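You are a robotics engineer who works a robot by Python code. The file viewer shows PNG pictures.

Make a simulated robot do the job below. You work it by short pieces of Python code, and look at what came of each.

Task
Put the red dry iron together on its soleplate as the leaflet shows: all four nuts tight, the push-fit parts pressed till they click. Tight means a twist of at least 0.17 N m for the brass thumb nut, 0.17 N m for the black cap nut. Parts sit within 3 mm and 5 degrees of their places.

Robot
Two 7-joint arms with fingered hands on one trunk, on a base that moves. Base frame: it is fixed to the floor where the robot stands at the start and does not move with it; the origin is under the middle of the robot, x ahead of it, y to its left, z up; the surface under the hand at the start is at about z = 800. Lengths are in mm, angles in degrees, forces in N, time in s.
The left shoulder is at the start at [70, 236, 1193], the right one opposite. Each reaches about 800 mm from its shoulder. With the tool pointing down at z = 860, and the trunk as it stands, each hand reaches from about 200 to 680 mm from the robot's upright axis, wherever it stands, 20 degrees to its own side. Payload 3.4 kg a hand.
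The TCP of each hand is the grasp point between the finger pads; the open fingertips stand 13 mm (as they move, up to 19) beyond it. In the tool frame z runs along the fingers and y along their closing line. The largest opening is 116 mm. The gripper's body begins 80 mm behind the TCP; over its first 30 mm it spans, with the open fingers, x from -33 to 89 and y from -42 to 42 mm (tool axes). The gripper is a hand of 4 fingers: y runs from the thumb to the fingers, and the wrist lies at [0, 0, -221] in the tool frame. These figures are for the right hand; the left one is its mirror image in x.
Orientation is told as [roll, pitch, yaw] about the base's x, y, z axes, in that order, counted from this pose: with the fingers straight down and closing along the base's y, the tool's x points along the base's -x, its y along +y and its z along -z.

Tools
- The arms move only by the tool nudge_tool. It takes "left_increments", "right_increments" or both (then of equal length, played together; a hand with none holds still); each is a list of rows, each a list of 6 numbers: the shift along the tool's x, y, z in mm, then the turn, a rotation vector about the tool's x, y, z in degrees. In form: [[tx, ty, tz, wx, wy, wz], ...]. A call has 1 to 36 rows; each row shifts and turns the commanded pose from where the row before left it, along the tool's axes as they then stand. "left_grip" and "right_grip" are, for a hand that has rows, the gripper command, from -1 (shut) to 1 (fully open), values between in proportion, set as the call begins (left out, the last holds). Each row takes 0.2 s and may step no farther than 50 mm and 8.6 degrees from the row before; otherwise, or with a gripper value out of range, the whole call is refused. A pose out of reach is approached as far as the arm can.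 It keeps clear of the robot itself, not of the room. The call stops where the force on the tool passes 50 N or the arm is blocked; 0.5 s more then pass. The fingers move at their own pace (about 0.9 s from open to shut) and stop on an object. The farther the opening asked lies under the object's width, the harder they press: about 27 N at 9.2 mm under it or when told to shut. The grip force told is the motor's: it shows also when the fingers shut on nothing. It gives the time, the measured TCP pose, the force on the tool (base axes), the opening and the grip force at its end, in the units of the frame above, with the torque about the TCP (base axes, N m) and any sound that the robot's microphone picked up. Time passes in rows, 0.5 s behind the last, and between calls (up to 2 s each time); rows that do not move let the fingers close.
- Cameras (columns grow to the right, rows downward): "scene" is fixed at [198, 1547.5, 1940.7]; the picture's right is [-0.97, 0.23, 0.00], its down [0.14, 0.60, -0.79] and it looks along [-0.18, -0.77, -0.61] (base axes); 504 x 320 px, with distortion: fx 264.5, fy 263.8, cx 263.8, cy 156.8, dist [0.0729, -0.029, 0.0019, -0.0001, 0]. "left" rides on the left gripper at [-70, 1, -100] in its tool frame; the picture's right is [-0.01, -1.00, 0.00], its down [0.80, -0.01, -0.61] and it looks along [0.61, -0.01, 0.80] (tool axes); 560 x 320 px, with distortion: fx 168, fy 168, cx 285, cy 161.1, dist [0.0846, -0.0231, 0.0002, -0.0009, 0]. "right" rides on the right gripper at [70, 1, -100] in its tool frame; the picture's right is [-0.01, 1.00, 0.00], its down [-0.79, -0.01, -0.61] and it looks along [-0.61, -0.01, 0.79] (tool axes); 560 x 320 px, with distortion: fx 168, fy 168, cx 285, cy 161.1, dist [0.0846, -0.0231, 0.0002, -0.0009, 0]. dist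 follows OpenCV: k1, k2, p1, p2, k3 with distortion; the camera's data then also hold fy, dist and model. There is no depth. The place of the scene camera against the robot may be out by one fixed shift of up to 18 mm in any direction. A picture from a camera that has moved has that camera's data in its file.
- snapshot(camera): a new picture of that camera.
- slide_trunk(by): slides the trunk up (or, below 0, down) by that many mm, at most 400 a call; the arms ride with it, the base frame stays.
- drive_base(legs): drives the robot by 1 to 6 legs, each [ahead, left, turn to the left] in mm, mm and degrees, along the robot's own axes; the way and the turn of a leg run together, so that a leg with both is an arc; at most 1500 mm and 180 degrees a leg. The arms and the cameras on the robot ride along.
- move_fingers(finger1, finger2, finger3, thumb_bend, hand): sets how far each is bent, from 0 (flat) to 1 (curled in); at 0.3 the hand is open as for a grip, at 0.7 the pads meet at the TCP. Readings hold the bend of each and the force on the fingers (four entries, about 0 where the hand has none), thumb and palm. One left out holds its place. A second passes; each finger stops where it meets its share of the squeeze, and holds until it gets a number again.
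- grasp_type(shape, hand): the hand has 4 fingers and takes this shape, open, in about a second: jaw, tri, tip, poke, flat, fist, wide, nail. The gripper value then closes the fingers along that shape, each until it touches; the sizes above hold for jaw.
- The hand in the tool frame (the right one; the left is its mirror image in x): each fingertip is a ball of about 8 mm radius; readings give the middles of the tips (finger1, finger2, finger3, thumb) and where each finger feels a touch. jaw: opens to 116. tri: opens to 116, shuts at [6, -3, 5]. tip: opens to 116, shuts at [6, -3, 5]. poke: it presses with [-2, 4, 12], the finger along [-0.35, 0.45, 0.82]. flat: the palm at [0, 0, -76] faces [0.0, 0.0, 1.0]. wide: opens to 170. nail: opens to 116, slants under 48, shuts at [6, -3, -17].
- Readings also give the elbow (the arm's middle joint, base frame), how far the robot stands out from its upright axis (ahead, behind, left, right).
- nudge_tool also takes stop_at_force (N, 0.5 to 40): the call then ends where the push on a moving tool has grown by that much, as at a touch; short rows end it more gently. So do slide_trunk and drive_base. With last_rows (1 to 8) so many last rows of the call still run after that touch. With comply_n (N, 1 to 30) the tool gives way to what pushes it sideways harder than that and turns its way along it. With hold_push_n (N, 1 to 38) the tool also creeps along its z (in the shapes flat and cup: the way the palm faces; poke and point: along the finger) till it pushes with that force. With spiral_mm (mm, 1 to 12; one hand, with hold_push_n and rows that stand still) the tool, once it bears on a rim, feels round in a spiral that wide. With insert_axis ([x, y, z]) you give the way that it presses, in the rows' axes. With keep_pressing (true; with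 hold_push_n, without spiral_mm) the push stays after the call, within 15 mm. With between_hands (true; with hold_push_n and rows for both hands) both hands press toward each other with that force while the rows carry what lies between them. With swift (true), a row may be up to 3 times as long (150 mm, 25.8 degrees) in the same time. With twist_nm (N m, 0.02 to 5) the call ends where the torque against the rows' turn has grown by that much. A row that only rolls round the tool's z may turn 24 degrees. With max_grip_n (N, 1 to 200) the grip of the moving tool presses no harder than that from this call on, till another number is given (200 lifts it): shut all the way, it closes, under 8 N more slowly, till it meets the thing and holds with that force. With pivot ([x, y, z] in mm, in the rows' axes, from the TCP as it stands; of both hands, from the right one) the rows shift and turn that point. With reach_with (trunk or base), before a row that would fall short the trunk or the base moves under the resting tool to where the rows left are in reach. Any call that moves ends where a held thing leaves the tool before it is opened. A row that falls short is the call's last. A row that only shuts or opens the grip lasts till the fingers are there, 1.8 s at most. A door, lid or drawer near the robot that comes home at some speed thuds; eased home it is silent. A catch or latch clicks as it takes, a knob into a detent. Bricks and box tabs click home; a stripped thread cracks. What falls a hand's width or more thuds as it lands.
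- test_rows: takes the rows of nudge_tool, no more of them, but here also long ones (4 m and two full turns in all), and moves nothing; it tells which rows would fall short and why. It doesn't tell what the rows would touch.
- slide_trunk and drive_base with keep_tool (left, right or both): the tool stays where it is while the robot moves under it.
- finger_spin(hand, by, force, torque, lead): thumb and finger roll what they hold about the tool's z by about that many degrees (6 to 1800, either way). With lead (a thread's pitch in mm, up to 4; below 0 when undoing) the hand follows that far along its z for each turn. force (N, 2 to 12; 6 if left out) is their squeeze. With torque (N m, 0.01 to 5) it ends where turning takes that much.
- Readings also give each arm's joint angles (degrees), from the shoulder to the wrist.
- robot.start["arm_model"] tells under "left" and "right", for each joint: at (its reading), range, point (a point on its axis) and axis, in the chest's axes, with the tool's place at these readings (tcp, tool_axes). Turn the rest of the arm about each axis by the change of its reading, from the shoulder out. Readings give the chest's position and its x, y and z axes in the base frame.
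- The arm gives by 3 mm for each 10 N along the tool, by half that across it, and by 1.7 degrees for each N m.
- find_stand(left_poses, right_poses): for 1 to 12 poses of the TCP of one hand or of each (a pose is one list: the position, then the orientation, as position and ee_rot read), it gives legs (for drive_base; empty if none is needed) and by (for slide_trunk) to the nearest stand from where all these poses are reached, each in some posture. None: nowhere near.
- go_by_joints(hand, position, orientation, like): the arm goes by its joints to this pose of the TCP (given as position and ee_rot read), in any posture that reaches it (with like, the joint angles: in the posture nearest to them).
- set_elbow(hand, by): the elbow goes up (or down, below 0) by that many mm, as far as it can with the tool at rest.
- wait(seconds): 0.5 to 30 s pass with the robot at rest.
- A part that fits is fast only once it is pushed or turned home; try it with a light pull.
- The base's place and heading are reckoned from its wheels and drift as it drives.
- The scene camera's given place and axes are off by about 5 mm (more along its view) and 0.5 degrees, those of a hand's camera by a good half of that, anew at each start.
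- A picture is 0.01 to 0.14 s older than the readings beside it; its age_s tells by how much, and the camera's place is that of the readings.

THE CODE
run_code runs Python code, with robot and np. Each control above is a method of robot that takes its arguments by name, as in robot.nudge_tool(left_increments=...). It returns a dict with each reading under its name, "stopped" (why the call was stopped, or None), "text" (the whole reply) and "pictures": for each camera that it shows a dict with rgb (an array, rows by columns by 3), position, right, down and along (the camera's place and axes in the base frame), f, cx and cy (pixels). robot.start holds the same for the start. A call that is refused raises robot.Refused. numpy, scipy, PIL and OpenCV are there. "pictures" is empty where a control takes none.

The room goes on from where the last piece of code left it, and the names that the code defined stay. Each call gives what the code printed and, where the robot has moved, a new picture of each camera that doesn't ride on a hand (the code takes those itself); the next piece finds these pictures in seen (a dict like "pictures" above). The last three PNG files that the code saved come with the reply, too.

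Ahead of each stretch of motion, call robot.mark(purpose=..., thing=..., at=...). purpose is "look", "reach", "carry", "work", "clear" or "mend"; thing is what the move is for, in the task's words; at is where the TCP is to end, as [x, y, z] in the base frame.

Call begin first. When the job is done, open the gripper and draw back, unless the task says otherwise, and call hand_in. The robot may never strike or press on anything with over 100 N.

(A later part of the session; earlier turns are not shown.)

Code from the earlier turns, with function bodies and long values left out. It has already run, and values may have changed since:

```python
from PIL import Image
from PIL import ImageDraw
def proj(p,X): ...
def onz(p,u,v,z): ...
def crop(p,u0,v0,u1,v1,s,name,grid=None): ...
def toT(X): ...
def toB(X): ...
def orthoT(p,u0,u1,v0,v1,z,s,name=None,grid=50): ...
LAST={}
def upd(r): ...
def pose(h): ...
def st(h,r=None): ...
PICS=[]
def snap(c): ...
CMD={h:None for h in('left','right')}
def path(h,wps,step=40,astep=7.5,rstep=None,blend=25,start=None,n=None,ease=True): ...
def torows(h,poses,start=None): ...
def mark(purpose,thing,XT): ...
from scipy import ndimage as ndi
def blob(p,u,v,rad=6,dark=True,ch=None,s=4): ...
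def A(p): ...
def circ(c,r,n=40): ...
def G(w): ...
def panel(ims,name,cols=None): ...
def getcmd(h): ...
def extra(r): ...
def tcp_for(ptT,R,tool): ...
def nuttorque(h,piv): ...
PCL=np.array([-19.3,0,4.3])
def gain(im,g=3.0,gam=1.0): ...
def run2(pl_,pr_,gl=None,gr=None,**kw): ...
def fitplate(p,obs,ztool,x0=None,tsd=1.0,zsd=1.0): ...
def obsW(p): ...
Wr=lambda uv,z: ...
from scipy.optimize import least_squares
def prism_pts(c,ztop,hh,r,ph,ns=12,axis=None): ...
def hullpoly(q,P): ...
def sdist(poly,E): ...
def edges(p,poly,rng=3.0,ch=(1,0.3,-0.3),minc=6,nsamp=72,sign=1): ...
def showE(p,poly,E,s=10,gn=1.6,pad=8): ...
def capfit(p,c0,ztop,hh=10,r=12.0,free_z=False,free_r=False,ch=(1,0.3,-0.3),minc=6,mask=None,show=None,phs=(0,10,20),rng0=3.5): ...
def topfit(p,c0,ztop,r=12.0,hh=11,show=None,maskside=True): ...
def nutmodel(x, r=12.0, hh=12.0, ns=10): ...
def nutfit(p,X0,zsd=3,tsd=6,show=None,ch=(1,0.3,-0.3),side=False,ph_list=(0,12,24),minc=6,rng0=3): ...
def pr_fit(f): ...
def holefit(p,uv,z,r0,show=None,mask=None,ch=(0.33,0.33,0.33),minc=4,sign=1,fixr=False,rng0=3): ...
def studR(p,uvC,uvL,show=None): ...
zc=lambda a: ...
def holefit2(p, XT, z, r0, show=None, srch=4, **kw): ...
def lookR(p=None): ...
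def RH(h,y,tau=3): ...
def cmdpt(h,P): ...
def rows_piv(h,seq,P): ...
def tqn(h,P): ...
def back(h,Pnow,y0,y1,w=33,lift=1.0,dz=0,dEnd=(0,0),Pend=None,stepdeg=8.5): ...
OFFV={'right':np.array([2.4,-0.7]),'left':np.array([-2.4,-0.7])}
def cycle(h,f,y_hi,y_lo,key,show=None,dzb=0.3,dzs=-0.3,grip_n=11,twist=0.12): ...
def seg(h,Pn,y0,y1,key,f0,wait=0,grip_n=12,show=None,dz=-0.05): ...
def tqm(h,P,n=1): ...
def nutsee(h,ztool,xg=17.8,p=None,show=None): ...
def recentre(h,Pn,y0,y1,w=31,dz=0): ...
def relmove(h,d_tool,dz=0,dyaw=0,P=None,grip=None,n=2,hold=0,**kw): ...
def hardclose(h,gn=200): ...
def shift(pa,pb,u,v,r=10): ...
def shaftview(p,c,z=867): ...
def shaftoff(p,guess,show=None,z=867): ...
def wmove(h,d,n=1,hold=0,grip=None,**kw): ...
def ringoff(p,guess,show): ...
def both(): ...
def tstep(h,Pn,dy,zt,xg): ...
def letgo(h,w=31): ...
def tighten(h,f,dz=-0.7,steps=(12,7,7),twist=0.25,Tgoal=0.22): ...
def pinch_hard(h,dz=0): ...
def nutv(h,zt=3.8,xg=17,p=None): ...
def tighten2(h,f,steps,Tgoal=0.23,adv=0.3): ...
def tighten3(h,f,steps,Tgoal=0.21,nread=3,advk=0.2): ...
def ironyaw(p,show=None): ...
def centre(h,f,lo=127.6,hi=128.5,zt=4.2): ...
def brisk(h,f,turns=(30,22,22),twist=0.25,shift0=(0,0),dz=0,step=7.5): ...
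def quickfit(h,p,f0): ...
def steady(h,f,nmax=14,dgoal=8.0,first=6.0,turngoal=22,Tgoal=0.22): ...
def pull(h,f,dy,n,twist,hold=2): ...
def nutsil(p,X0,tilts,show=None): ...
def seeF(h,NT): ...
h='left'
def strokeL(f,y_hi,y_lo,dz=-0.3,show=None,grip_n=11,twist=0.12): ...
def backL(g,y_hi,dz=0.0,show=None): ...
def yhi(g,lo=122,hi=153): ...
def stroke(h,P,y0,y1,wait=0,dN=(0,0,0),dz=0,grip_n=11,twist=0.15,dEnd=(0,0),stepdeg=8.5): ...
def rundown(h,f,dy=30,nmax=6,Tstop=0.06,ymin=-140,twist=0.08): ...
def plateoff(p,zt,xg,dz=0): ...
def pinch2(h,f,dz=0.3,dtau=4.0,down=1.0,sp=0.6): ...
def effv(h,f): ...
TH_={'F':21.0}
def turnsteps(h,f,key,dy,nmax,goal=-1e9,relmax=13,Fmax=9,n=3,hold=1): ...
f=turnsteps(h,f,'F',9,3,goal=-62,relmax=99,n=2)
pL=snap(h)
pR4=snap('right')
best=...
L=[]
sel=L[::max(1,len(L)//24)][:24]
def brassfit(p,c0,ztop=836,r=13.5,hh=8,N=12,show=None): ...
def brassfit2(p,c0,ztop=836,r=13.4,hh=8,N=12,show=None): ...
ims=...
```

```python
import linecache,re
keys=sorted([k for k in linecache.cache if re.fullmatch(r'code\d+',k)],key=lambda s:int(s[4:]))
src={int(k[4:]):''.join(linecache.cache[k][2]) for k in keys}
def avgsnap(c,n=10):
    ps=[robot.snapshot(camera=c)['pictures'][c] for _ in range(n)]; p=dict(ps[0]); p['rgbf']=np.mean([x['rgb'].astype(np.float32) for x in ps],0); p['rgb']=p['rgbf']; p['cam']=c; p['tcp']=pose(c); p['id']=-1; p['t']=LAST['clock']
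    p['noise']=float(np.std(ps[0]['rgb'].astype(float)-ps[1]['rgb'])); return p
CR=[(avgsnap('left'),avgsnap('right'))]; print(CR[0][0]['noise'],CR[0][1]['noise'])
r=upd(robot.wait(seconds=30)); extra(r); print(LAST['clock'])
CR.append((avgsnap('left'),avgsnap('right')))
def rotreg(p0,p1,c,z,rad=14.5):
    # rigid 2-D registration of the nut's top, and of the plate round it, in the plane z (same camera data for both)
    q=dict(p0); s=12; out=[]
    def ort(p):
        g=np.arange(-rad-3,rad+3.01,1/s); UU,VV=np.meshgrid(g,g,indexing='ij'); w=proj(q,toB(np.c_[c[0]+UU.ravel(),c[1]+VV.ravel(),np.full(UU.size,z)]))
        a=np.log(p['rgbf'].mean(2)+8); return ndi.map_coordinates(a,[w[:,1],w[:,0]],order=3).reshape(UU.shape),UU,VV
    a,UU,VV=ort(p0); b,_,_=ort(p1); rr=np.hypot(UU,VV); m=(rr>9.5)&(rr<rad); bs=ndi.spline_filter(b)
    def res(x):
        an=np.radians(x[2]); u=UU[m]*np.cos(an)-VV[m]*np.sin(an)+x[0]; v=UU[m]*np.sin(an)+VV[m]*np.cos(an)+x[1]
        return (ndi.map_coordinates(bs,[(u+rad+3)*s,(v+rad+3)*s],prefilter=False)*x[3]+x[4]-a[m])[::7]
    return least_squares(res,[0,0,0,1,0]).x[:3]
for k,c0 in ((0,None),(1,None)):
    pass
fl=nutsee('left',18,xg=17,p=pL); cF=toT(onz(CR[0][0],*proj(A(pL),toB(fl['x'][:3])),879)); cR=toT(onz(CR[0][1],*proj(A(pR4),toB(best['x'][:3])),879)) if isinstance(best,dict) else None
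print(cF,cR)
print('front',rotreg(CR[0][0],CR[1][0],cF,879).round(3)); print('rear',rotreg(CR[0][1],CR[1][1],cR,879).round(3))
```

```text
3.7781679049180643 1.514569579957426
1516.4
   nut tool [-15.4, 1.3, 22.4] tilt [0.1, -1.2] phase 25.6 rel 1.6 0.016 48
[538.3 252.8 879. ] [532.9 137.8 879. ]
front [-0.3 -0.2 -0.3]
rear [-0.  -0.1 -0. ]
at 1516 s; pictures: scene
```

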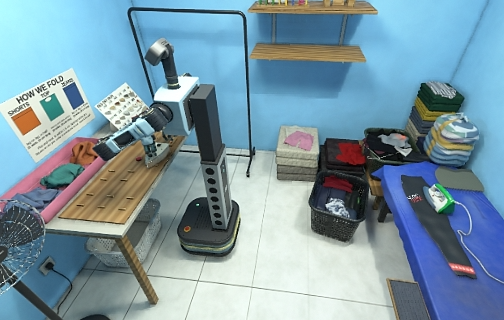

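```python
def phfit(p,c,ph,n=6):
    p2=dict(p); p2['rgb']=np.clip(p['rgbf'],0,255); q=dict(p)
    def verts(x):
        a=np.radians(x[2]+36*np.arange(10)); top=np.c_[x[0]+x[3]*np.cos(a),x[1]+x[3]*np.sin(a),np.full(10,879.)]; return top
    x=np.r_[c[:2],ph,12.2]; cam=toT(q['position']); dirv=(c[:2]-cam[:2]); dirv/=np.linalg.norm(dirv)
    for it in range(n):
        poly=hullpoly(q,verts(x)); E,W=edges(p2,poly,rng=2 if it<2 else 1.3,ch=(.3,.4,.3),minc=3,nsamp=200)
        EW=np.array([toT(onz(q,*e,879))[:2] for e in E])-x[:2]; E=E[(EW@dirv)/np.linalg.norm(EW,axis=1)>-0.1]
        x=least_squares(lambda x:sdist(hullpoly(q,verts(x)),E),x,loss='cauchy',f_scale=0.3).x
    return [round(float(v),3) for v in x],len(E)
for k in (0,1): print('front',phfit(CR[k][0],cF,25.6),'rear',phfit(CR[k][1],cR,12.6))
print([round(float(v),3) for v in rotreg(CR[0][0],CR[1][0],cF,879)],[round(float(v),3) for v in rotreg(CR[0][1],CR[1][1],cR,879)])
ims=[]
for j,box in ((0,(255,85,315,145)),(1,(55,35,145,125))):
    a=CR[0][j]['rgbf'].mean(2); b=CR[1][j]['rgbf'].mean(2); d=np.log(b+8)-np.log(a+8); d-=np.median(d)
    pp={'rgb':np.repeat(np.clip(128+d*600,0,255).astype(np.uint8)[...,None],3,2)}; s=450/(box[2]-box[0])
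    ims+=[crop({'rgb':np.clip(CR[0][j]['rgbf']*1.5,0,255).astype(np.uint8)},*box,s,None),crop(pp,*box,s,None)]
panel(ims,'P.png')
```

```text
Traceback (most recent call last):
  File "code505", line 11, in <module>
    for k in (0,1): print('front',phfit(CR[k][0],cF,25.6),'rear',phfit(CR[k][1],cR,12.6))
                                  ~~~~~^^^^^^^^^^^^^^^^^^
  File "code505", line 9, in phfit
    x=least_squares(lambda x:sdist(hullpoly(q,verts(x)),E),x,loss='cauchy',f_scale=0.3).x
      ~~~~~~~~~~~~~^^^^^^^^^^^^^^^^^^^^^^^^^^^^^^^^^^^^^^^^^^^^^^^^^^^^^^^^^^^^^^^^^^^^
  File "code505", line 9, in <lambda>
    x=least_squares(lambda x:sdist(hullpoly(q,verts(x)),E),x,loss='cauchy',f_scale=0.3).x
                                   ~~~~~~~~^^^^^^^^^^^^
  File "code318", line 8, in hullpoly
    w=proj(q,toB(P)); H=ConvexHull(w); return w[H.vertices]
                        ~~~~~~~~~~^^^
ValueError: Points cannot contain NaN
at 1516 s; pictures: none, as the robot has not moved
```

```python
def phfit(p,X0,ph,side):
    p2=dict(p); p2['rgb']=np.clip(p['rgbf'],0,255); p2['id']=len(PICS)-1
    for k in ('position','right','down','along'): p2[k]=X0[1][k]
    p2['tcp']=X0[1]['tcp']; p2['cam']=X0[1]['cam']; p2['id']=X0[1]['id']
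    n_=nutfit(p2,X0[0],ch=(.3,.4,.3),zsd=1,tsd=1,side=side,ph_list=(ph,)); return [round(float(v),2) for v in n_['x']],n_['cost'],n_['n']
for k in (0,1): print('front',phfit(CR[k][0],(fl['x'][:3],pL),25.6,False),'\n rear',phfit(CR[k][1],(best['x'][:3],pR4),12.6,True))
print([round(float(v),3) for v in rotreg(CR[0][0],CR[1][0],cF,879)],[round(float(v),3) for v in rotreg(CR[0][1],CR[1][1],cR,879)])
ims=[]
for j,box in ((0,(255,85,315,145)),(1,(55,35,145,125))):
    a=CR[0][j]['rgbf'].mean(2); b=CR[1][j]['rgbf'].mean(2); d=np.log(b+8)-np.log(a+8); d-=np.median(d)
    pp={'rgb':np.repeat(np.clip(128+d*600,0,255).astype(np.uint8)[...,None],3,2)}; s=450/(box[2]-box[0])
    ims+=[crop({'rgb':np.clip(CR[0][j]['rgbf']*1.5,0,255).astype(np.uint8)},*box,s,None),crop(pp,*box,s,None)]
panel(ims,'P.png')
```

```text
front ([532.53, 250.75, 875.78, -0.28, -0.42, 26.17], np.float64(0.011), 44) 
 rear ([530.79, 133.21, 881.3, -0.29, -0.63, 12.45], np.float64(0.025), 83)
front ([532.01, 250.39, 875.26, 0.18, 0.2, 25.66], np.float64(0.008), 50) 
 rear ([530.72, 133.32, 881.12, -0.22, -0.57, 12.23], np.float64(0.028), 84)
[-0.266, -0.17, -0.348] [-0.028, -0.085, -0.037]
at 1516 s; pictures: P.png
```

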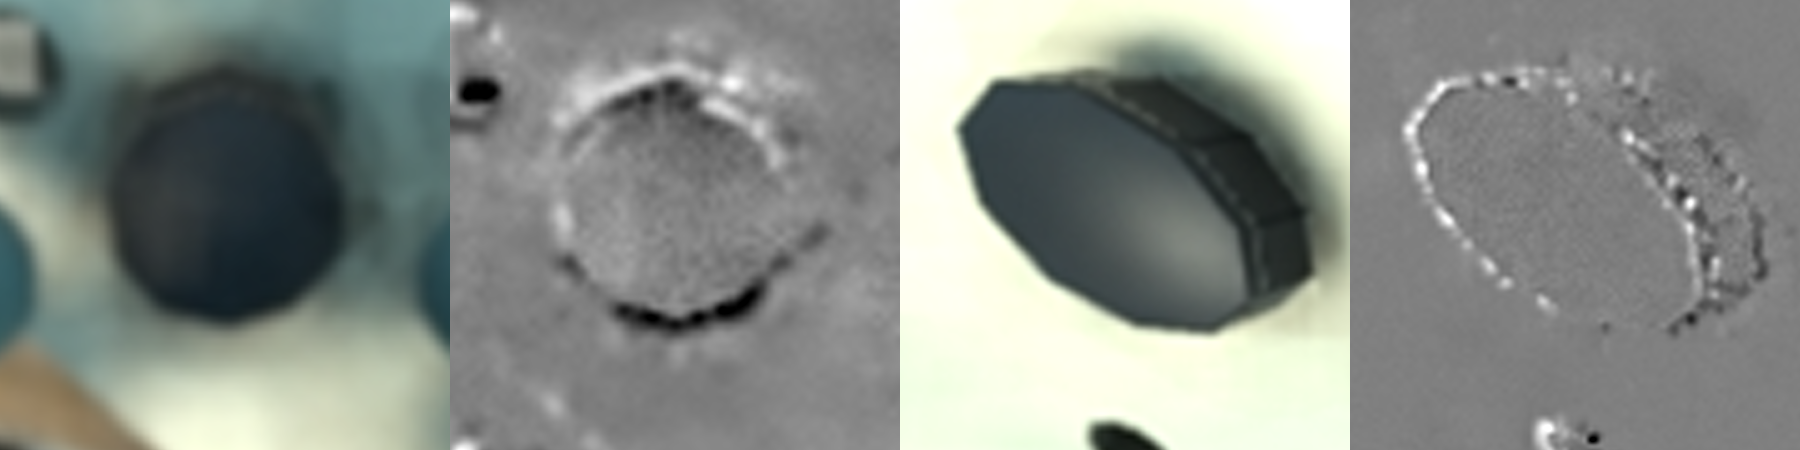

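```python
ims=[]; sel=[]
for p in PICS[372:480]:
    if p.get('cam') not in('left','right'): continue
    q=A(p); ok=[]
    for X in ([562,155,834],[499,155,834]):
        Xb=toB(X); d=np.linalg.norm(np.array(q['position'])-Xb); uv=proj(q,Xb); ok.append((not np.isnan(uv).any()) and 10<uv[0]<550 and 2<uv[1]<215 and d<260)
    if any(ok): sel.append(p['id'])
print(sel)
for i in sel[:60]:
    im=gain(orthoT(A(PICS[i]),478,582,128,182,835,2.8,None,0),1.4,0.85); ImageDraw.Draw(im).text((2,2),f"{i}{PICS[i]['cam'][0]}",fill=(255,0,0)); ims.append(im)
panel(ims,'P.png',cols=13)
```

```text
[374, 375, 376, 377, 378, 379, 380, 381, 382, 387, 388, 389, 390, 391, 398, 399, 400, 401, 402, 403, 408, 409, 410, 411, 412, 428, 430, 432, 433, 434, 437, 438, 439, 440, 441, 443, 445, 447, 449, 450, 452, 460, 462, 463, 464, 465, 467, 476, 477, 478, 479]
at 1516 s; pictures: P.png
```

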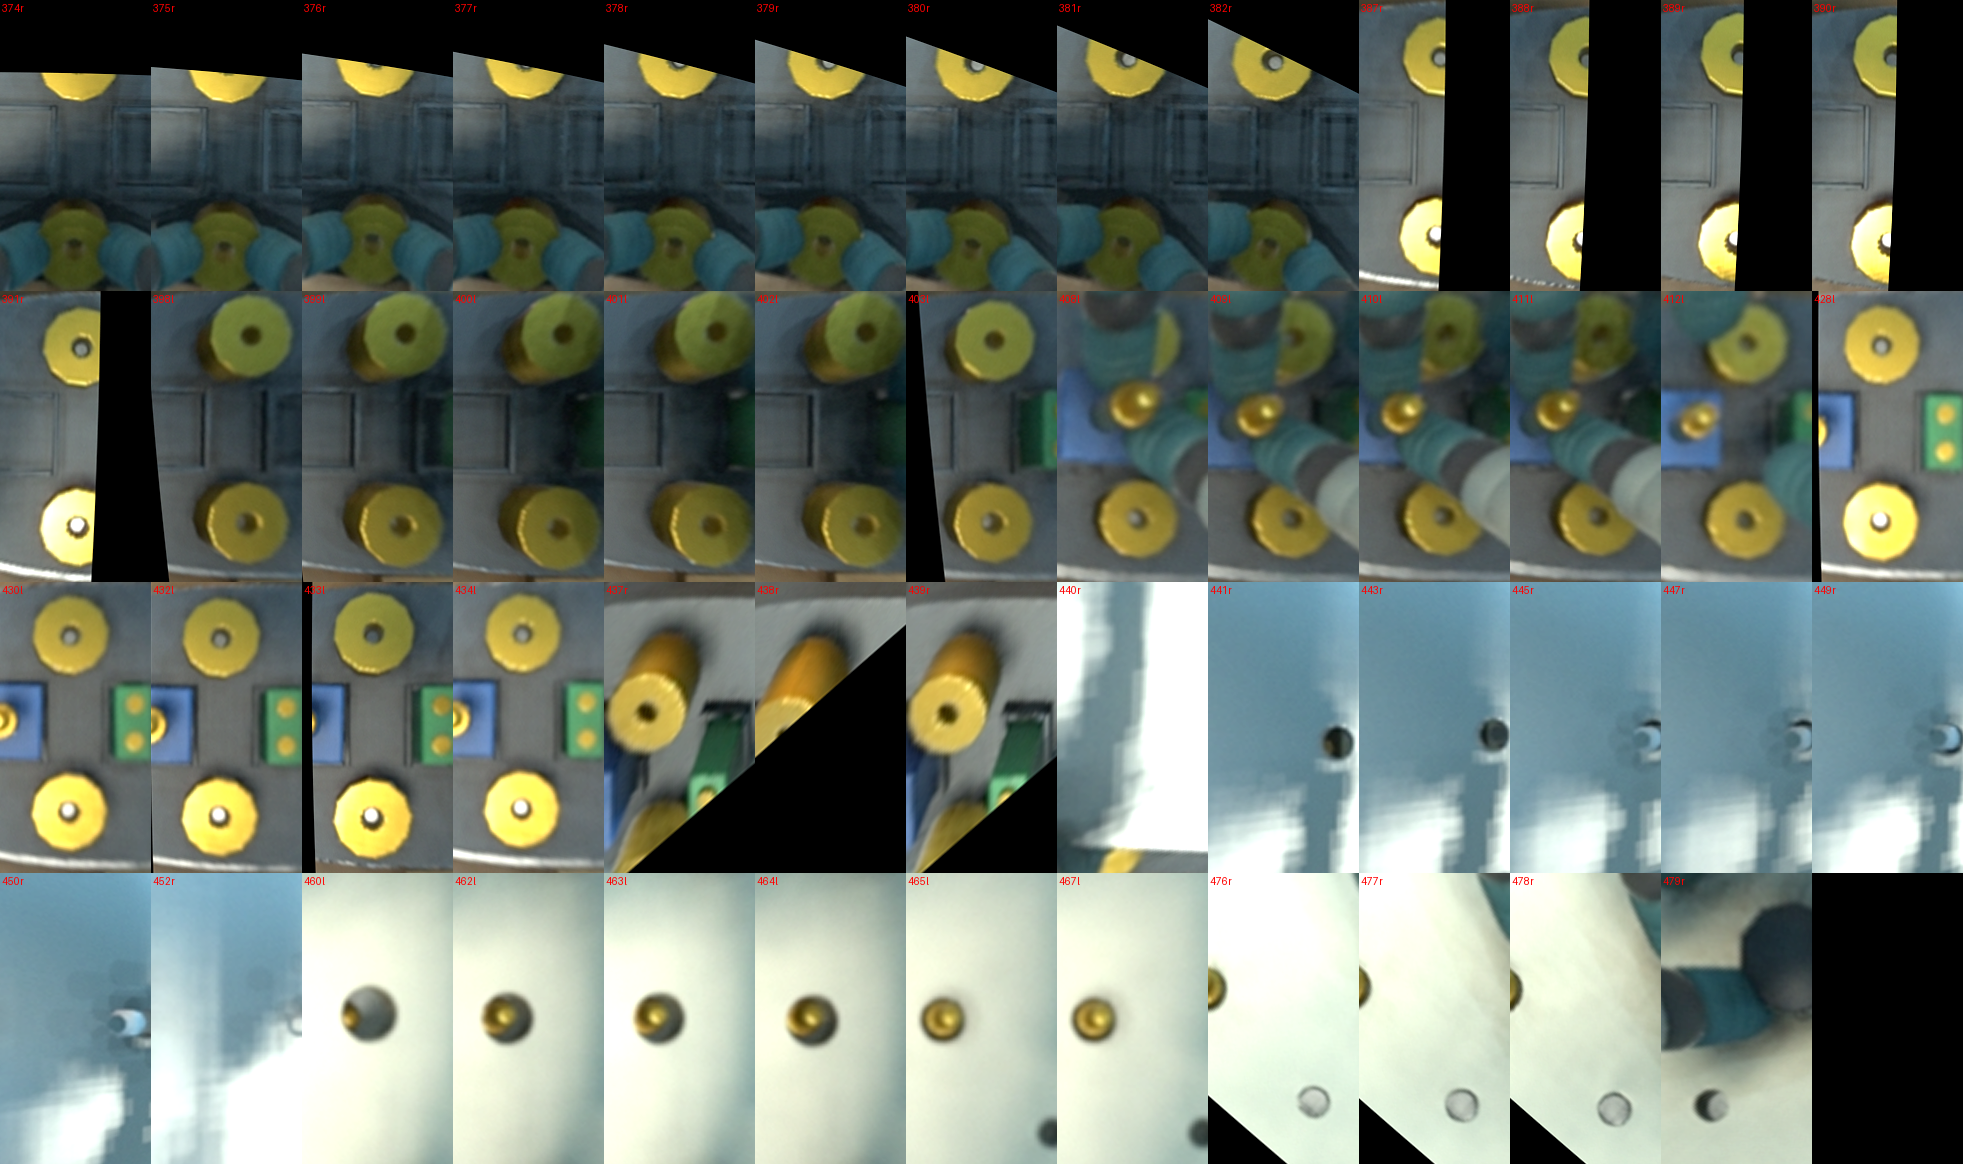

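```python
ims=[]
for i in (258,260,261,355,380,381,382,387,388,389,390,391,403,428,430,432,433,434):
    p=PICS[i]; o1=brassfit2(p,[561,155],ztop=835.5,hh=10,show=ims); o2=brassfit2(p,[499,156],ztop=835.5,hh=10,show=ims) if i>=387 else None
    s=f'{i} far ph {o1[1][2]%30:.1f} c{o1[0]:.2f} n{o1[2]} r{o1[1][3]:.1f}' if o1 else f'{i}'
    if o1 and o2:
        d=o1[1][:2]-o2[1][:2]; ang=np.degrees(np.arctan2(d[1],d[0])); s+=f' | near ph {o2[1][2]%30:.1f} c{o2[0]:.2f} n{o2[2]} | line {ang:.2f} len {np.hypot(*d):.1f} | rel far {(o1[1][2]-ang)%30:.1f} near {(o2[1][2]-ang)%30:.1f}'
    print(s)
panel(ims[-24:],'P.png',cols=8)
```

```text
258
260 far ph 28.2 c0.31 n61 r14.0
261 far ph 27.7 c0.39 n64 r14.0
355 far ph 5.1 c0.63 n57 r13.8
380 far ph 5.7 c0.60 n53 r13.7
381
382 far ph 6.1 c0.94 n63 r13.5
387
388 far ph 6.1 c0.81 n55 r13.2
389
390
391 far ph 5.9 c0.42 n74 r13.4 | near ph 3.1 c0.78 n73 | line -1.60 len 65.2 | rel far 7.5 near 4.7
403 far ph 4.8 c0.52 n88 r14.1 | near ph 4.4 c0.53 n79 | line -0.43 len 64.9 | rel far 5.3 near 4.8
428 far ph 7.9 c0.31 n120 r13.4 | near ph 3.9 c0.89 n120 | line -0.57 len 64.1 | rel far 8.5 near 4.4
430 far ph 7.9 c0.44 n120 r13.4 | near ph 3.9 c0.86 n120 | line -0.43 len 64.1 | rel far 8.4 near 4.3
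432 far ph 7.4 c0.59 n120 r13.6 | near ph 3.7 c0.90 n120 | line -0.48 len 65.1 | rel far 7.9 near 4.1
433 far ph 8.3 c1.31 n112 r13.9 | near ph 4.5 c0.49 n88 | line -0.39 len 66.9 | rel far 8.7 near 4.9
434 far ph 7.5 c0.37 n120 r13.3 | near ph 5.1 c0.79 n120 | line -0.44 len 63.7 | rel far 7.9 near 5.5
at 1516 s; pictures: P.png
```

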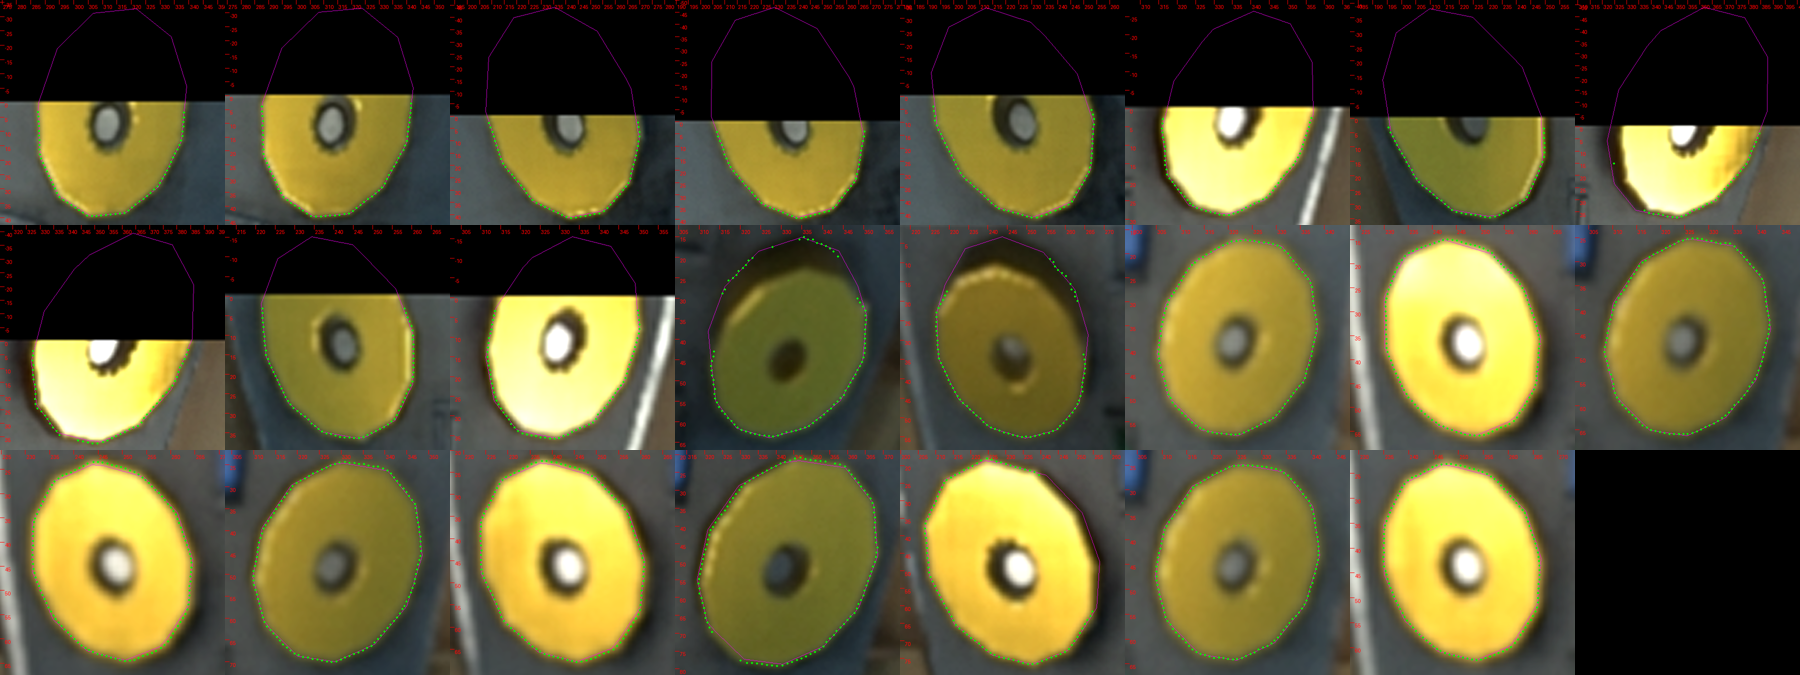

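```python
mark('look','black cap nuts (do they stay tight?)',toT(pose(h)[0])+[0,0,-16])
r=wmove(h,[0,0,-17.5],n=4,stop_at_force=2.5)
a0=avgsnap('right'); r=upd(robot.wait(seconds=30)); extra(r); st(h); a1=avgsnap('right')
print('touch',[round(float(v),3) for v in rotreg(CR[1][1],a0,cR,879)],'30 s',[round(float(v),3) for v in rotreg(a0,a1,cR,879)])
for a in (CR[0][1],CR[1][1],a0,a1): print(a['t'],phfit(a,(best['x'][:3],pR4),12.6,True))
```

```text
left t 1518.0 T [520.2 242.5 883.1] rpyT [-0.1  3.1 24. ] F [ 0.  -0.4  1.3] Tq [-0.0, -0.04, 0.05] w 32.5 ff 0.0 [0.1, 0.0, 0.0, 0.0, 0.0, 0.0] q [61.0, 28.0, -97.0, 120.0, -120.0, 84.0, 29.0] stopped None
left t 1548.4 T [520.3 242.6 883.1] rpyT [-0.2  2.9 24. ] F [ 0.5 -0.6  0.6] Tq [0.0, -0.01, -0.01] w 32.6 ff 0.0 [0.1, 0.0, 0.0, 0.0, 0.0, 0.0] q [61.0, 28.0, -97.0, 120.0, -120.0, 84.0, 29.0] stopped None
touch [0.198, 0.416, 0.414] 30 s [0.087, 2.241, 0.027]
1486.4 ([530.79, 133.21, 881.3, -0.29, -0.63, 12.45], np.float64(0.025), 83)
1516.4 ([530.72, 133.32, 881.12, -0.22, -0.57, 12.23], np.float64(0.028), 84)
1518.0 ([530.96, 133.59, 881.24, -0.36, -0.59, 12.53], np.float64(0.023), 82)
1548.4 ([531.53, 130.38, 884.46, 6.75, -0.45, 12.55], np.float64(0.062), 83)
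at 1549 s; pictures: scene
```

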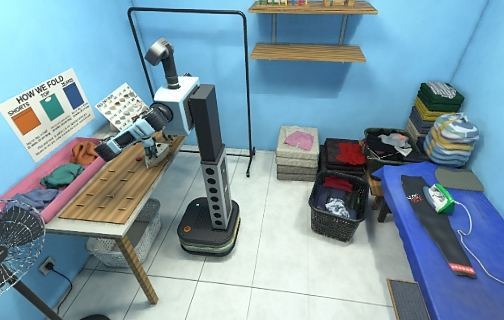

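```python
def asP(p):
    p2=dict(p); p2['rgb']=np.clip(p['rgbf'],0,255); p2['id']=pR4['id']
    for k in ('position','right','down','along','tcp'): p2[k]=pR4[k]
    return p2
for a in (CR[0][1],CR[1][1],a0,a1):
    p=asP(a); Hr=holefit2(p,[530,109.5],867,5.6); Hl=holefit2(p,Hr[:2]+[-32,55.5],867,4.3); b_=None
    for dv in (-1,0,1):
        n_=nutfit(p,[Hr[0]+1.0,Hr[1]+24.5+dv,881.2],ch=(.3,.4,.3),zsd=1,tsd=1,side=True,ph_list=(12.5,))
        if b_ is None or n_['score']<b_['score']: b_=n_
    ang=np.degrees(np.arctan2(*(Hl-Hr)[1::-1]))
    print(a['t'],[round(float(v),2) for v in Hr[:2]],[round(float(v),2) for v in b_['x']],round(ang,2),'rel',round(b_['x'][5]-ang+120,2),np.round(blob(p,300.5,107,12,dark=False,ch=(1,0,-1)),2).tolist())
```

```text
1486.4 [529.66, 108.9] [530.79, 133.2, 881.31, -0.29, -0.63, 12.45] 119.59 rel 12.86 [299.69, 108.22]
1516.4 [529.64, 108.88] [530.72, 133.3, 881.13, -0.23, -0.57, 12.23] 119.66 rel 12.57 [299.72, 108.47]
1518.0 [529.87, 109.37] [530.96, 133.58, 881.25, -0.36, -0.6, 12.52] 119.74 rel 12.78 [299.42, 108.29]
1548.4 [530.67, 111.53] [530.99, 136.12, 880.87, -0.21, -0.41, 13.28] 120.31 rel 12.97 [299.53, 108.07]
at 1549 s; pictures: none, as the robot has not moved
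```

```python
PVn=np.array([-15.0,0.6,4.3]); RN=np.array([532.5,136.5]); yr=-58.7
t,R=pose(h); N0_=toT(t+R@PVn)
W=[(tcp_for(N0_+[0,0,20],RH(h,24,3),PVn),RH(h,24,3),12),(tcp_for([534,215,903],RH(h,0,5),PVn),RH(h,0,5),25),(tcp_for([RN[0],RN[1]+8,900],RH(h,-52,7),PVn),RH(h,-52,7),25),(tcp_for([RN[0],RN[1],891],RH(h,yr,7),PVn),RH(h,yr,7),12)]
pl_=path('left',W); RR_=RH('right',180,0); pr_=path('right',[([488,20,912],RR_,25),([488,-50,925],RR_,25)])
print(len(pl_),len(pr_))
mark('reach','rear black cap nut',W[-1][0])
r=run2(pl_,pr_,gl=G(34))
f=nutv(h,18,14.5); ev=effv(h,f); t,R=pose(h); print(toT(t+R@PCL),cmdpt(h,PCL),f['x'][:3]); gain(Image.fromarray(f['p']['rgb']).resize((1680,960),Image.LANCZOS),1.2,0.9).save('l.png')
```

```text
14 5
Traceback (most recent call last):
  File "code511", line 7, in <module>
    r=run2(pl_,pr_,gl=G(34))
  File "code268", line 7, in run2
    if not tx.startswith('every row is in reach'): raise RuntimeError(tx)
                                                   ^^^^^^^^^^^^^^^^^^^^^^
RuntimeError: right hand would fall short: row 2, 3, 4 (row 2: joint 4 at its end (1 is at the shoulder); short by 12.0 mm and 0.0 degrees; the last pose is in reach with the trunk moved by 50.0 mm; with reach_with the robot looks for a place from which the rows are in reach)
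left fingertips at the last pose, as now bent (base frame): [[570.0, -56.0, 889.0], [564.0, -19.0, 893.0], [514.0, -29.0, 893.0], [521.0, -65.0, 888.0]]
right fingertips at the last pose, as now bent (base frame): [[451.0, -247.0, 919.0], [416.0, -233.0, 918.0], [433.0, -189.0, 918.0], [468.0, -202.0, 918.0]]
at 1549 s; pictures: scene
```

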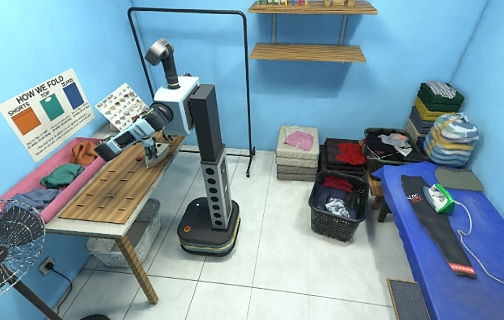

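```python
pr_=path('right',[([520,15,895],RR_,25),([570,-45,900],RR_,25)])
mark('reach','rear black cap nut',W[-1][0])
r=run2(pl_,pr_,gl=G(34))
f=nutv(h,18,14.5); ev=effv(h,f); t,R=pose(h); print(toT(t+R@PCL),cmdpt(h,PCL),f['x'][:3]); gain(Image.fromarray(f['p']['rgb']).resize((1680,960),Image.LANCZOS),1.2,0.9).save('l.png')
```

```text
left t 1553.8 T [522.8 150.2 898.1] rpyT [ -0.2   7.6 -58.8] F [ 0.2 -0.7 -0.2] Tq [0.01, -0.05, 0.0] w 32.4 ff 0.0 [0.0, 0.1, 0.0, 0.1, 0.0, 0.1] q [72.0, 1.0, -102.0, 98.0, -105.0, 86.0, -48.0] stopped None
right t 1553.8 T [570.4 -46.7 902.8] rpyT [ -0.2  -0.3 179.8] F [-0.2  0.8 -0.3] Tq [0.02, -0.0, -0.01] w 32.1 ff 0.0 [0.0, 0.0, 0.0, 0.1, 0.0, 0.1] q [56.0, 74.0, -84.0, 130.0, -115.0, 76.0, -31.0] stopped None
   nut tool [-15.8, 1.2, 20.1] tilt [-0.3, -0.0] phase 14.9 rel 1.7 0.022 67
   px [285.1 115.9]
   slack [-2.  -0.6  2.6] eff v 118.6
[532.5 134.3 891.3] [532.7 132.6 888.5] [530.8 140.3 875.4]
at 1554 s; pictures: scene, l.png
```

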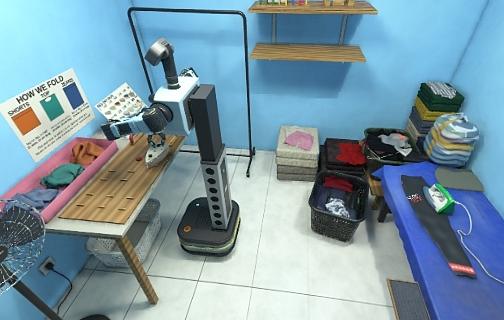

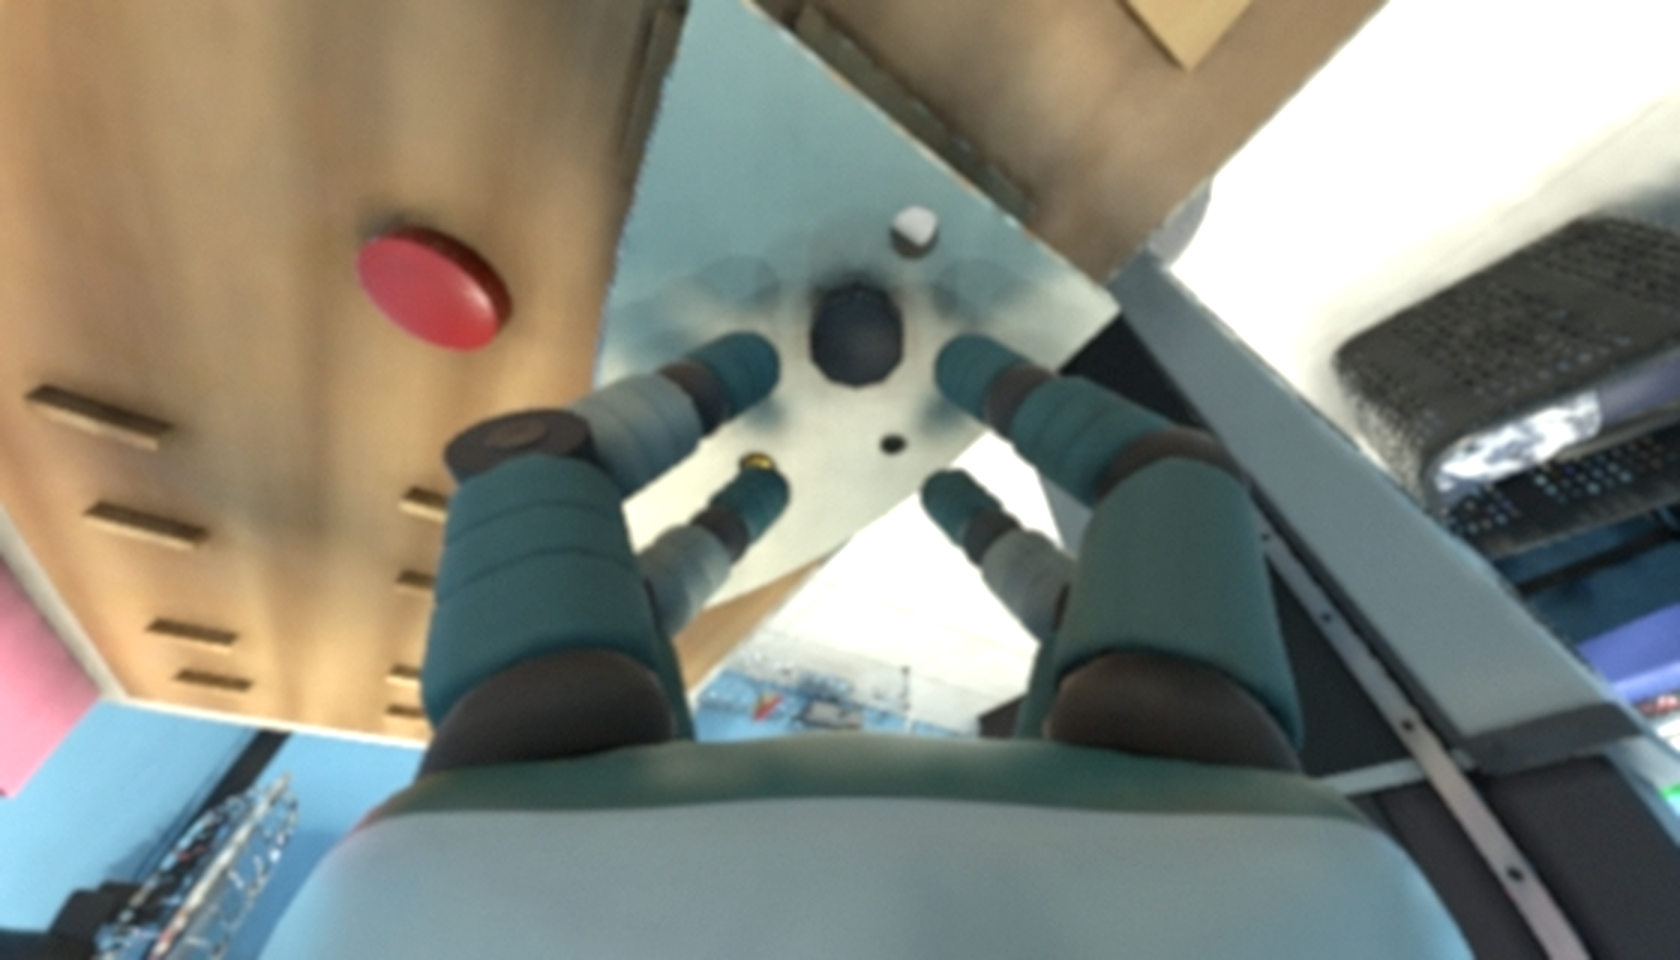

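```python
pc,Rc=getcmd(h); d=Rc@np.array([1.4,0.9,0]); d[2]=0
poses=[(pc+d*0.7+[0,0,-3],Rc),(pc+d+[0,0,-7],Rc),(pc+d+[0,0,-10.0],Rc)]
mark('reach','rear black cap nut',toT(poses[-1][0]))
r=upd(robot.nudge_tool(left_increments=torows(h,poses,start=(pc,Rc)))); CMD[h]=None; st(h); extra(r)
f=nutv(h,7.5,14.8); ev=effv(h,f); t,R=pose(h); print(toT(t+R@PCL),cmdpt(h,PCL),f['x'][:3])
N0_=cmdpt(h,PCL); print(robot.test_rows(left_increments=rows_piv(h,[(N0_,RH(h,y)) for y in np.linspace(-60,-130,10)],PCL))['text'][:200])
```

```text
left t 1555.1 T [523.6 150.8 886.6] rpyT [ -0.2   7.7 -58.8] F [-0.3 -0.1 -0.6] Tq [0.02, -0.02, 0.0] w 32.4 ff 0.1 [0.0, 0.0, 0.0, 0.1, 0.1, 0.0] q [71.0, 1.0, -103.0, 97.0, -106.0, 85.0, -49.0] stopped None
   nut tool [-14.4, -0.0, 8.9] tilt [0.4, 0.5] phase 14.7 rel 1.3 0.016 55
   px [286.7 124.1]
   slack [-0.6 -0.6  1.2] eff v 124.9
[533.2 134.9 879.8] [532.8 134.2 878.5] [529.8 141.1 875. ]
every row is in reach
left fingertips at the last pose, as now bent (base frame): [[559.0, -82.0, 879.0], [593.0, -64.0, 880.0], [567.0, -19.0, 880.0], [535.0, -38.0, 878.0]]
at 1555 s; pictures: scene
```

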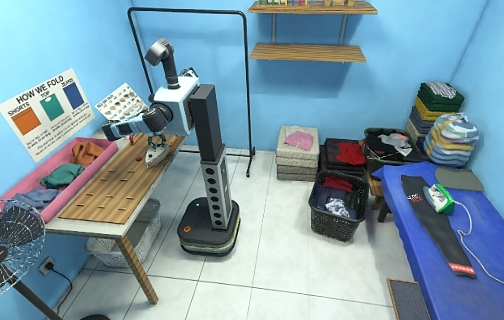

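```python
relmove(h,[1.2,0.3],dz=-0.9,n=1,hold=1)
f=nutv(h,7.5,14.8); ev=effv(h,f); t,R=pose(h); print(toT(t+R@PCL),cmdpt(h,PCL),f['x'][:3])
```

```text
left t 1555.8 T [523.5 152.2 884.9] rpyT [ -0.1   7.5 -58.7] F [-0.5 -0.5  0.1] Tq [-0.02, 0.03, 0.0] w 32.4 ff 0.1 [0.1, 0.0, 0.0, 0.0, 0.0, 0.0] q [71.0, 1.0, -103.0, 98.0, -106.0, 85.0, -49.0] stopped None
   nut tool [-15.4, -0.3, 8.1] tilt [2.5, 0.3] phase 12.7 rel 35.3 0.014 55
   px [287.2 123.1]
   slack [-0.5 -1.   0.5] eff v 123.9
[533.1 136.3 878.1] [532.5 135.4 877.6] [530.5 139.9 875.6]
at 1556 s; pictures: scene
```

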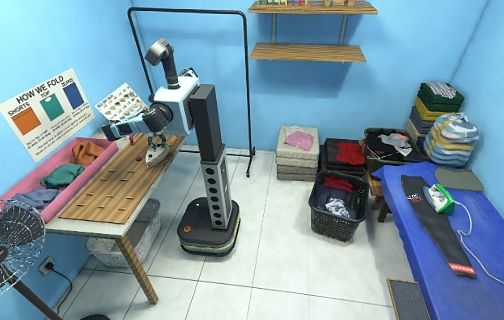

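```python
mark('work','rear black cap nut',toT(pose(h)[0]))
f['rel']=(f['x'][5]-f['yaw']+12)%36-12
f=pinch2(h,f,dz=0.0,down=1.0,sp=0.62)
t,R=pose(h); print(toT(t+R@PCL),cmdpt(h,PCL),nuttorque(h,np.r_[f['top_tool'][:2]+OFFV[h],4.3]),f['x'][5],LAST['left_touch']); gain(crop(f['p'],215,65,335,185,7,None,5),1.5,0.85).save('c.png')
```

```text
left t 1558.7 T [523.2 152.6 883.5] rpyT [ -0.1   7.6 -58.8] F [-1.7  1.  -0.5] Tq [0.09, 0.04, 0.01] w 13.8 ff 19.4 [14.8, 0.1, 0.0, 0.1, 16.3, 0.0] q [71.0, 1.0, -103.0, 98.0, -106.0, 85.0, -49.0] stopped None
left t 1559.3 T [522.9 152.9 883.3] rpyT [ -0.    7.6 -58.8] F [-1.8  1.4 -0.2] Tq [0.06, -0.02, -0.03] w 14.3 ff 27.3 [23.4, 0.0, 0.0, 0.0, 25.7, 0.0] q [71.0, 1.0, -104.0, 98.0, -106.0, 85.0, -49.0] stopped None
left t 1560.3 T [523.2 152.9 883.3] rpyT [  0.    7.7 -58.7] F [-1.5  1.4  0.4] Tq [0.1, 0.01, 0.03] w 17.3 ff 23.3 [23.6, 0.0, 0.0, 0.1, 24.0, 0.0] q [71.0, 1.0, -104.0, 98.0, -106.0, 85.0, -49.0] stopped None
[287.4 122.5] 0.1 [-16.5  -0.5   6.7]
left t 1561.4 T [522.3 150.9 882.6] rpyT [  0.    3.6 -58.7] F [-1.5  2.7  1.8] Tq [-0.03, -0.04, -0.02] w 17.1 ff 23.6 [25.2, 0.0, 0.0, 0.1, 23.4, 0.1] q [71.0, 3.0, -104.0, 101.0, -110.0, 82.0, -47.0] stopped None
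[287.  122.8] 1.0 [-16.9  -0.2   5.6] [[-18.9, 15.7, 4.1], [19.0, 19.7, 4.7], [18.8, -19.0, 4.5], [-17.6, -16.3, 4.2]]
[532.1 134.7 877.1] [533.1 134.1 876.5] -0.019 14.458065255428547 [[-18.9, 10.9, 3.4], None, None, [-19.4, -13.3, 1.7]]
at 1561 s; pictures: scene, c.png
```

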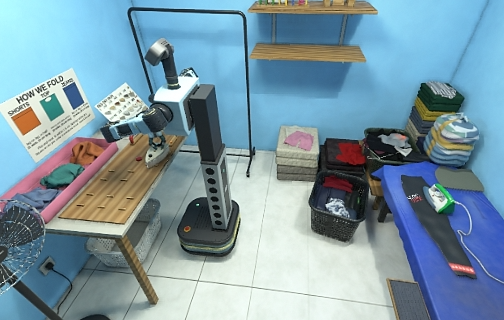

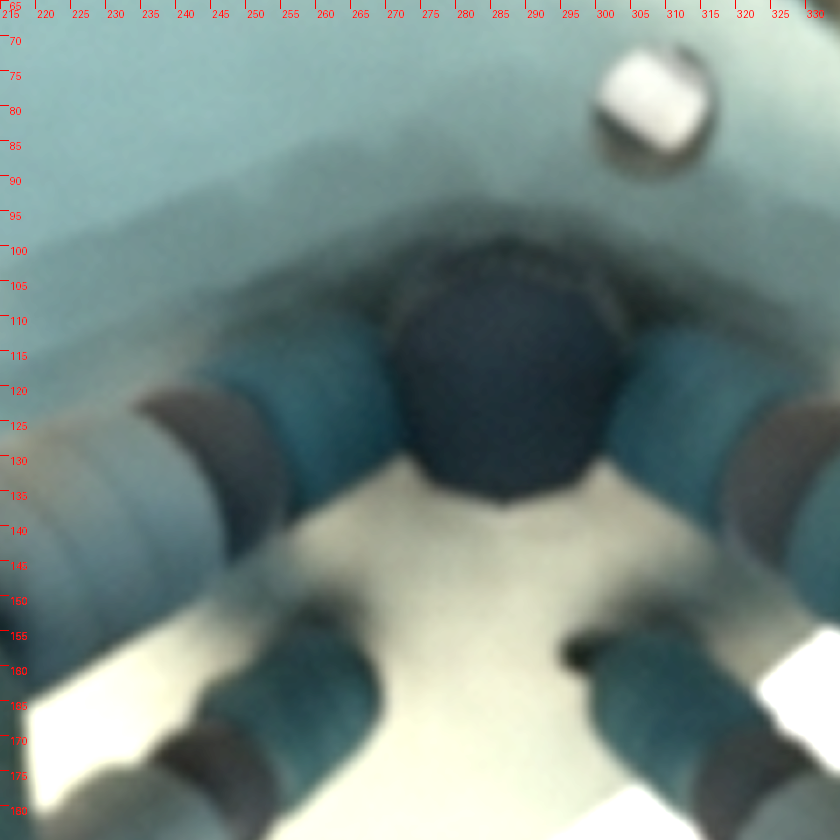

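```python
TH_['R']=0.0
f=turnsteps(h,f,'R',6,4,goal=-25,relmax=12,n=2); print(LAST['left_touch'])
```

```text
1562.3 yaw -64.1 T 0.212 rel 5.3 theta -1.3 uv [287.1 122.2] F [5.8, -0.4, -0.5] [25.1, 24.4] z 877.1 45 None
1563.2 yaw -70.4 T 0.283 rel 10.3 theta -2.6 uv [287. 121.] F [5.2, 0.1, -0.9] [26.1, 23.4] z 876.3 39 None
[[-20.3, 11.8, 2.6], None, None, [-18.8, -12.2, 2.8]]
at 1563 s; pictures: scene
```

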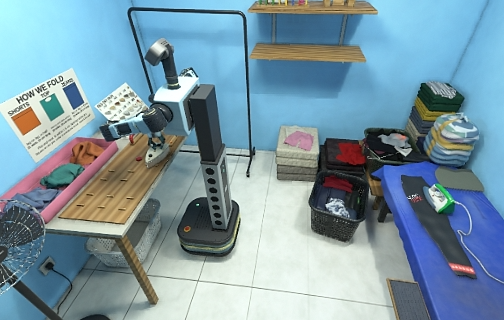

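```python
mark('clear','rear black cap nut',toT(pose(h)[0])+[0,0,20])
r=upd(robot.nudge_tool(left_increments=[[0.]*6,[0.]*6,[0,0,-5,0,0,0],[0,0,-15,0,0,0]],left_grip=G(36))); CMD[h]=None; st(h); extra(r)
pL=snap(h); pR=snap('right'); q=A(pL)
f=nutv(h,26,15,p=pL)
Image.fromarray(pL['rgb']).resize((1680,960),Image.LANCZOS).save('l.png'); Image.fromarray(pR['rgb']).resize((1680,960),Image.LANCZOS).save('r.png')
```

```text
left t 1565.2 T [527.5 152.5 902.8] rpyT [ -0.2   3.3 -70.9] F [-0.5 -0.2  0.8] Tq [0.03, 0.01, -0.03] w 36.9 ff 0.0 [0.0, 0.0, 0.0, 0.0, 0.0, 0.0] q [74.0, 4.0, -103.0, 103.0, -107.0, 83.0, -58.0] stopped None
   nut tool [-17.4, -0.8, 26.6] tilt [-3.5, -0.2] phase 13.7 rel 12.5 0.012 48
   px [287.6 110.5]
at 1565 s; pictures: scene, l.png, r.png
```

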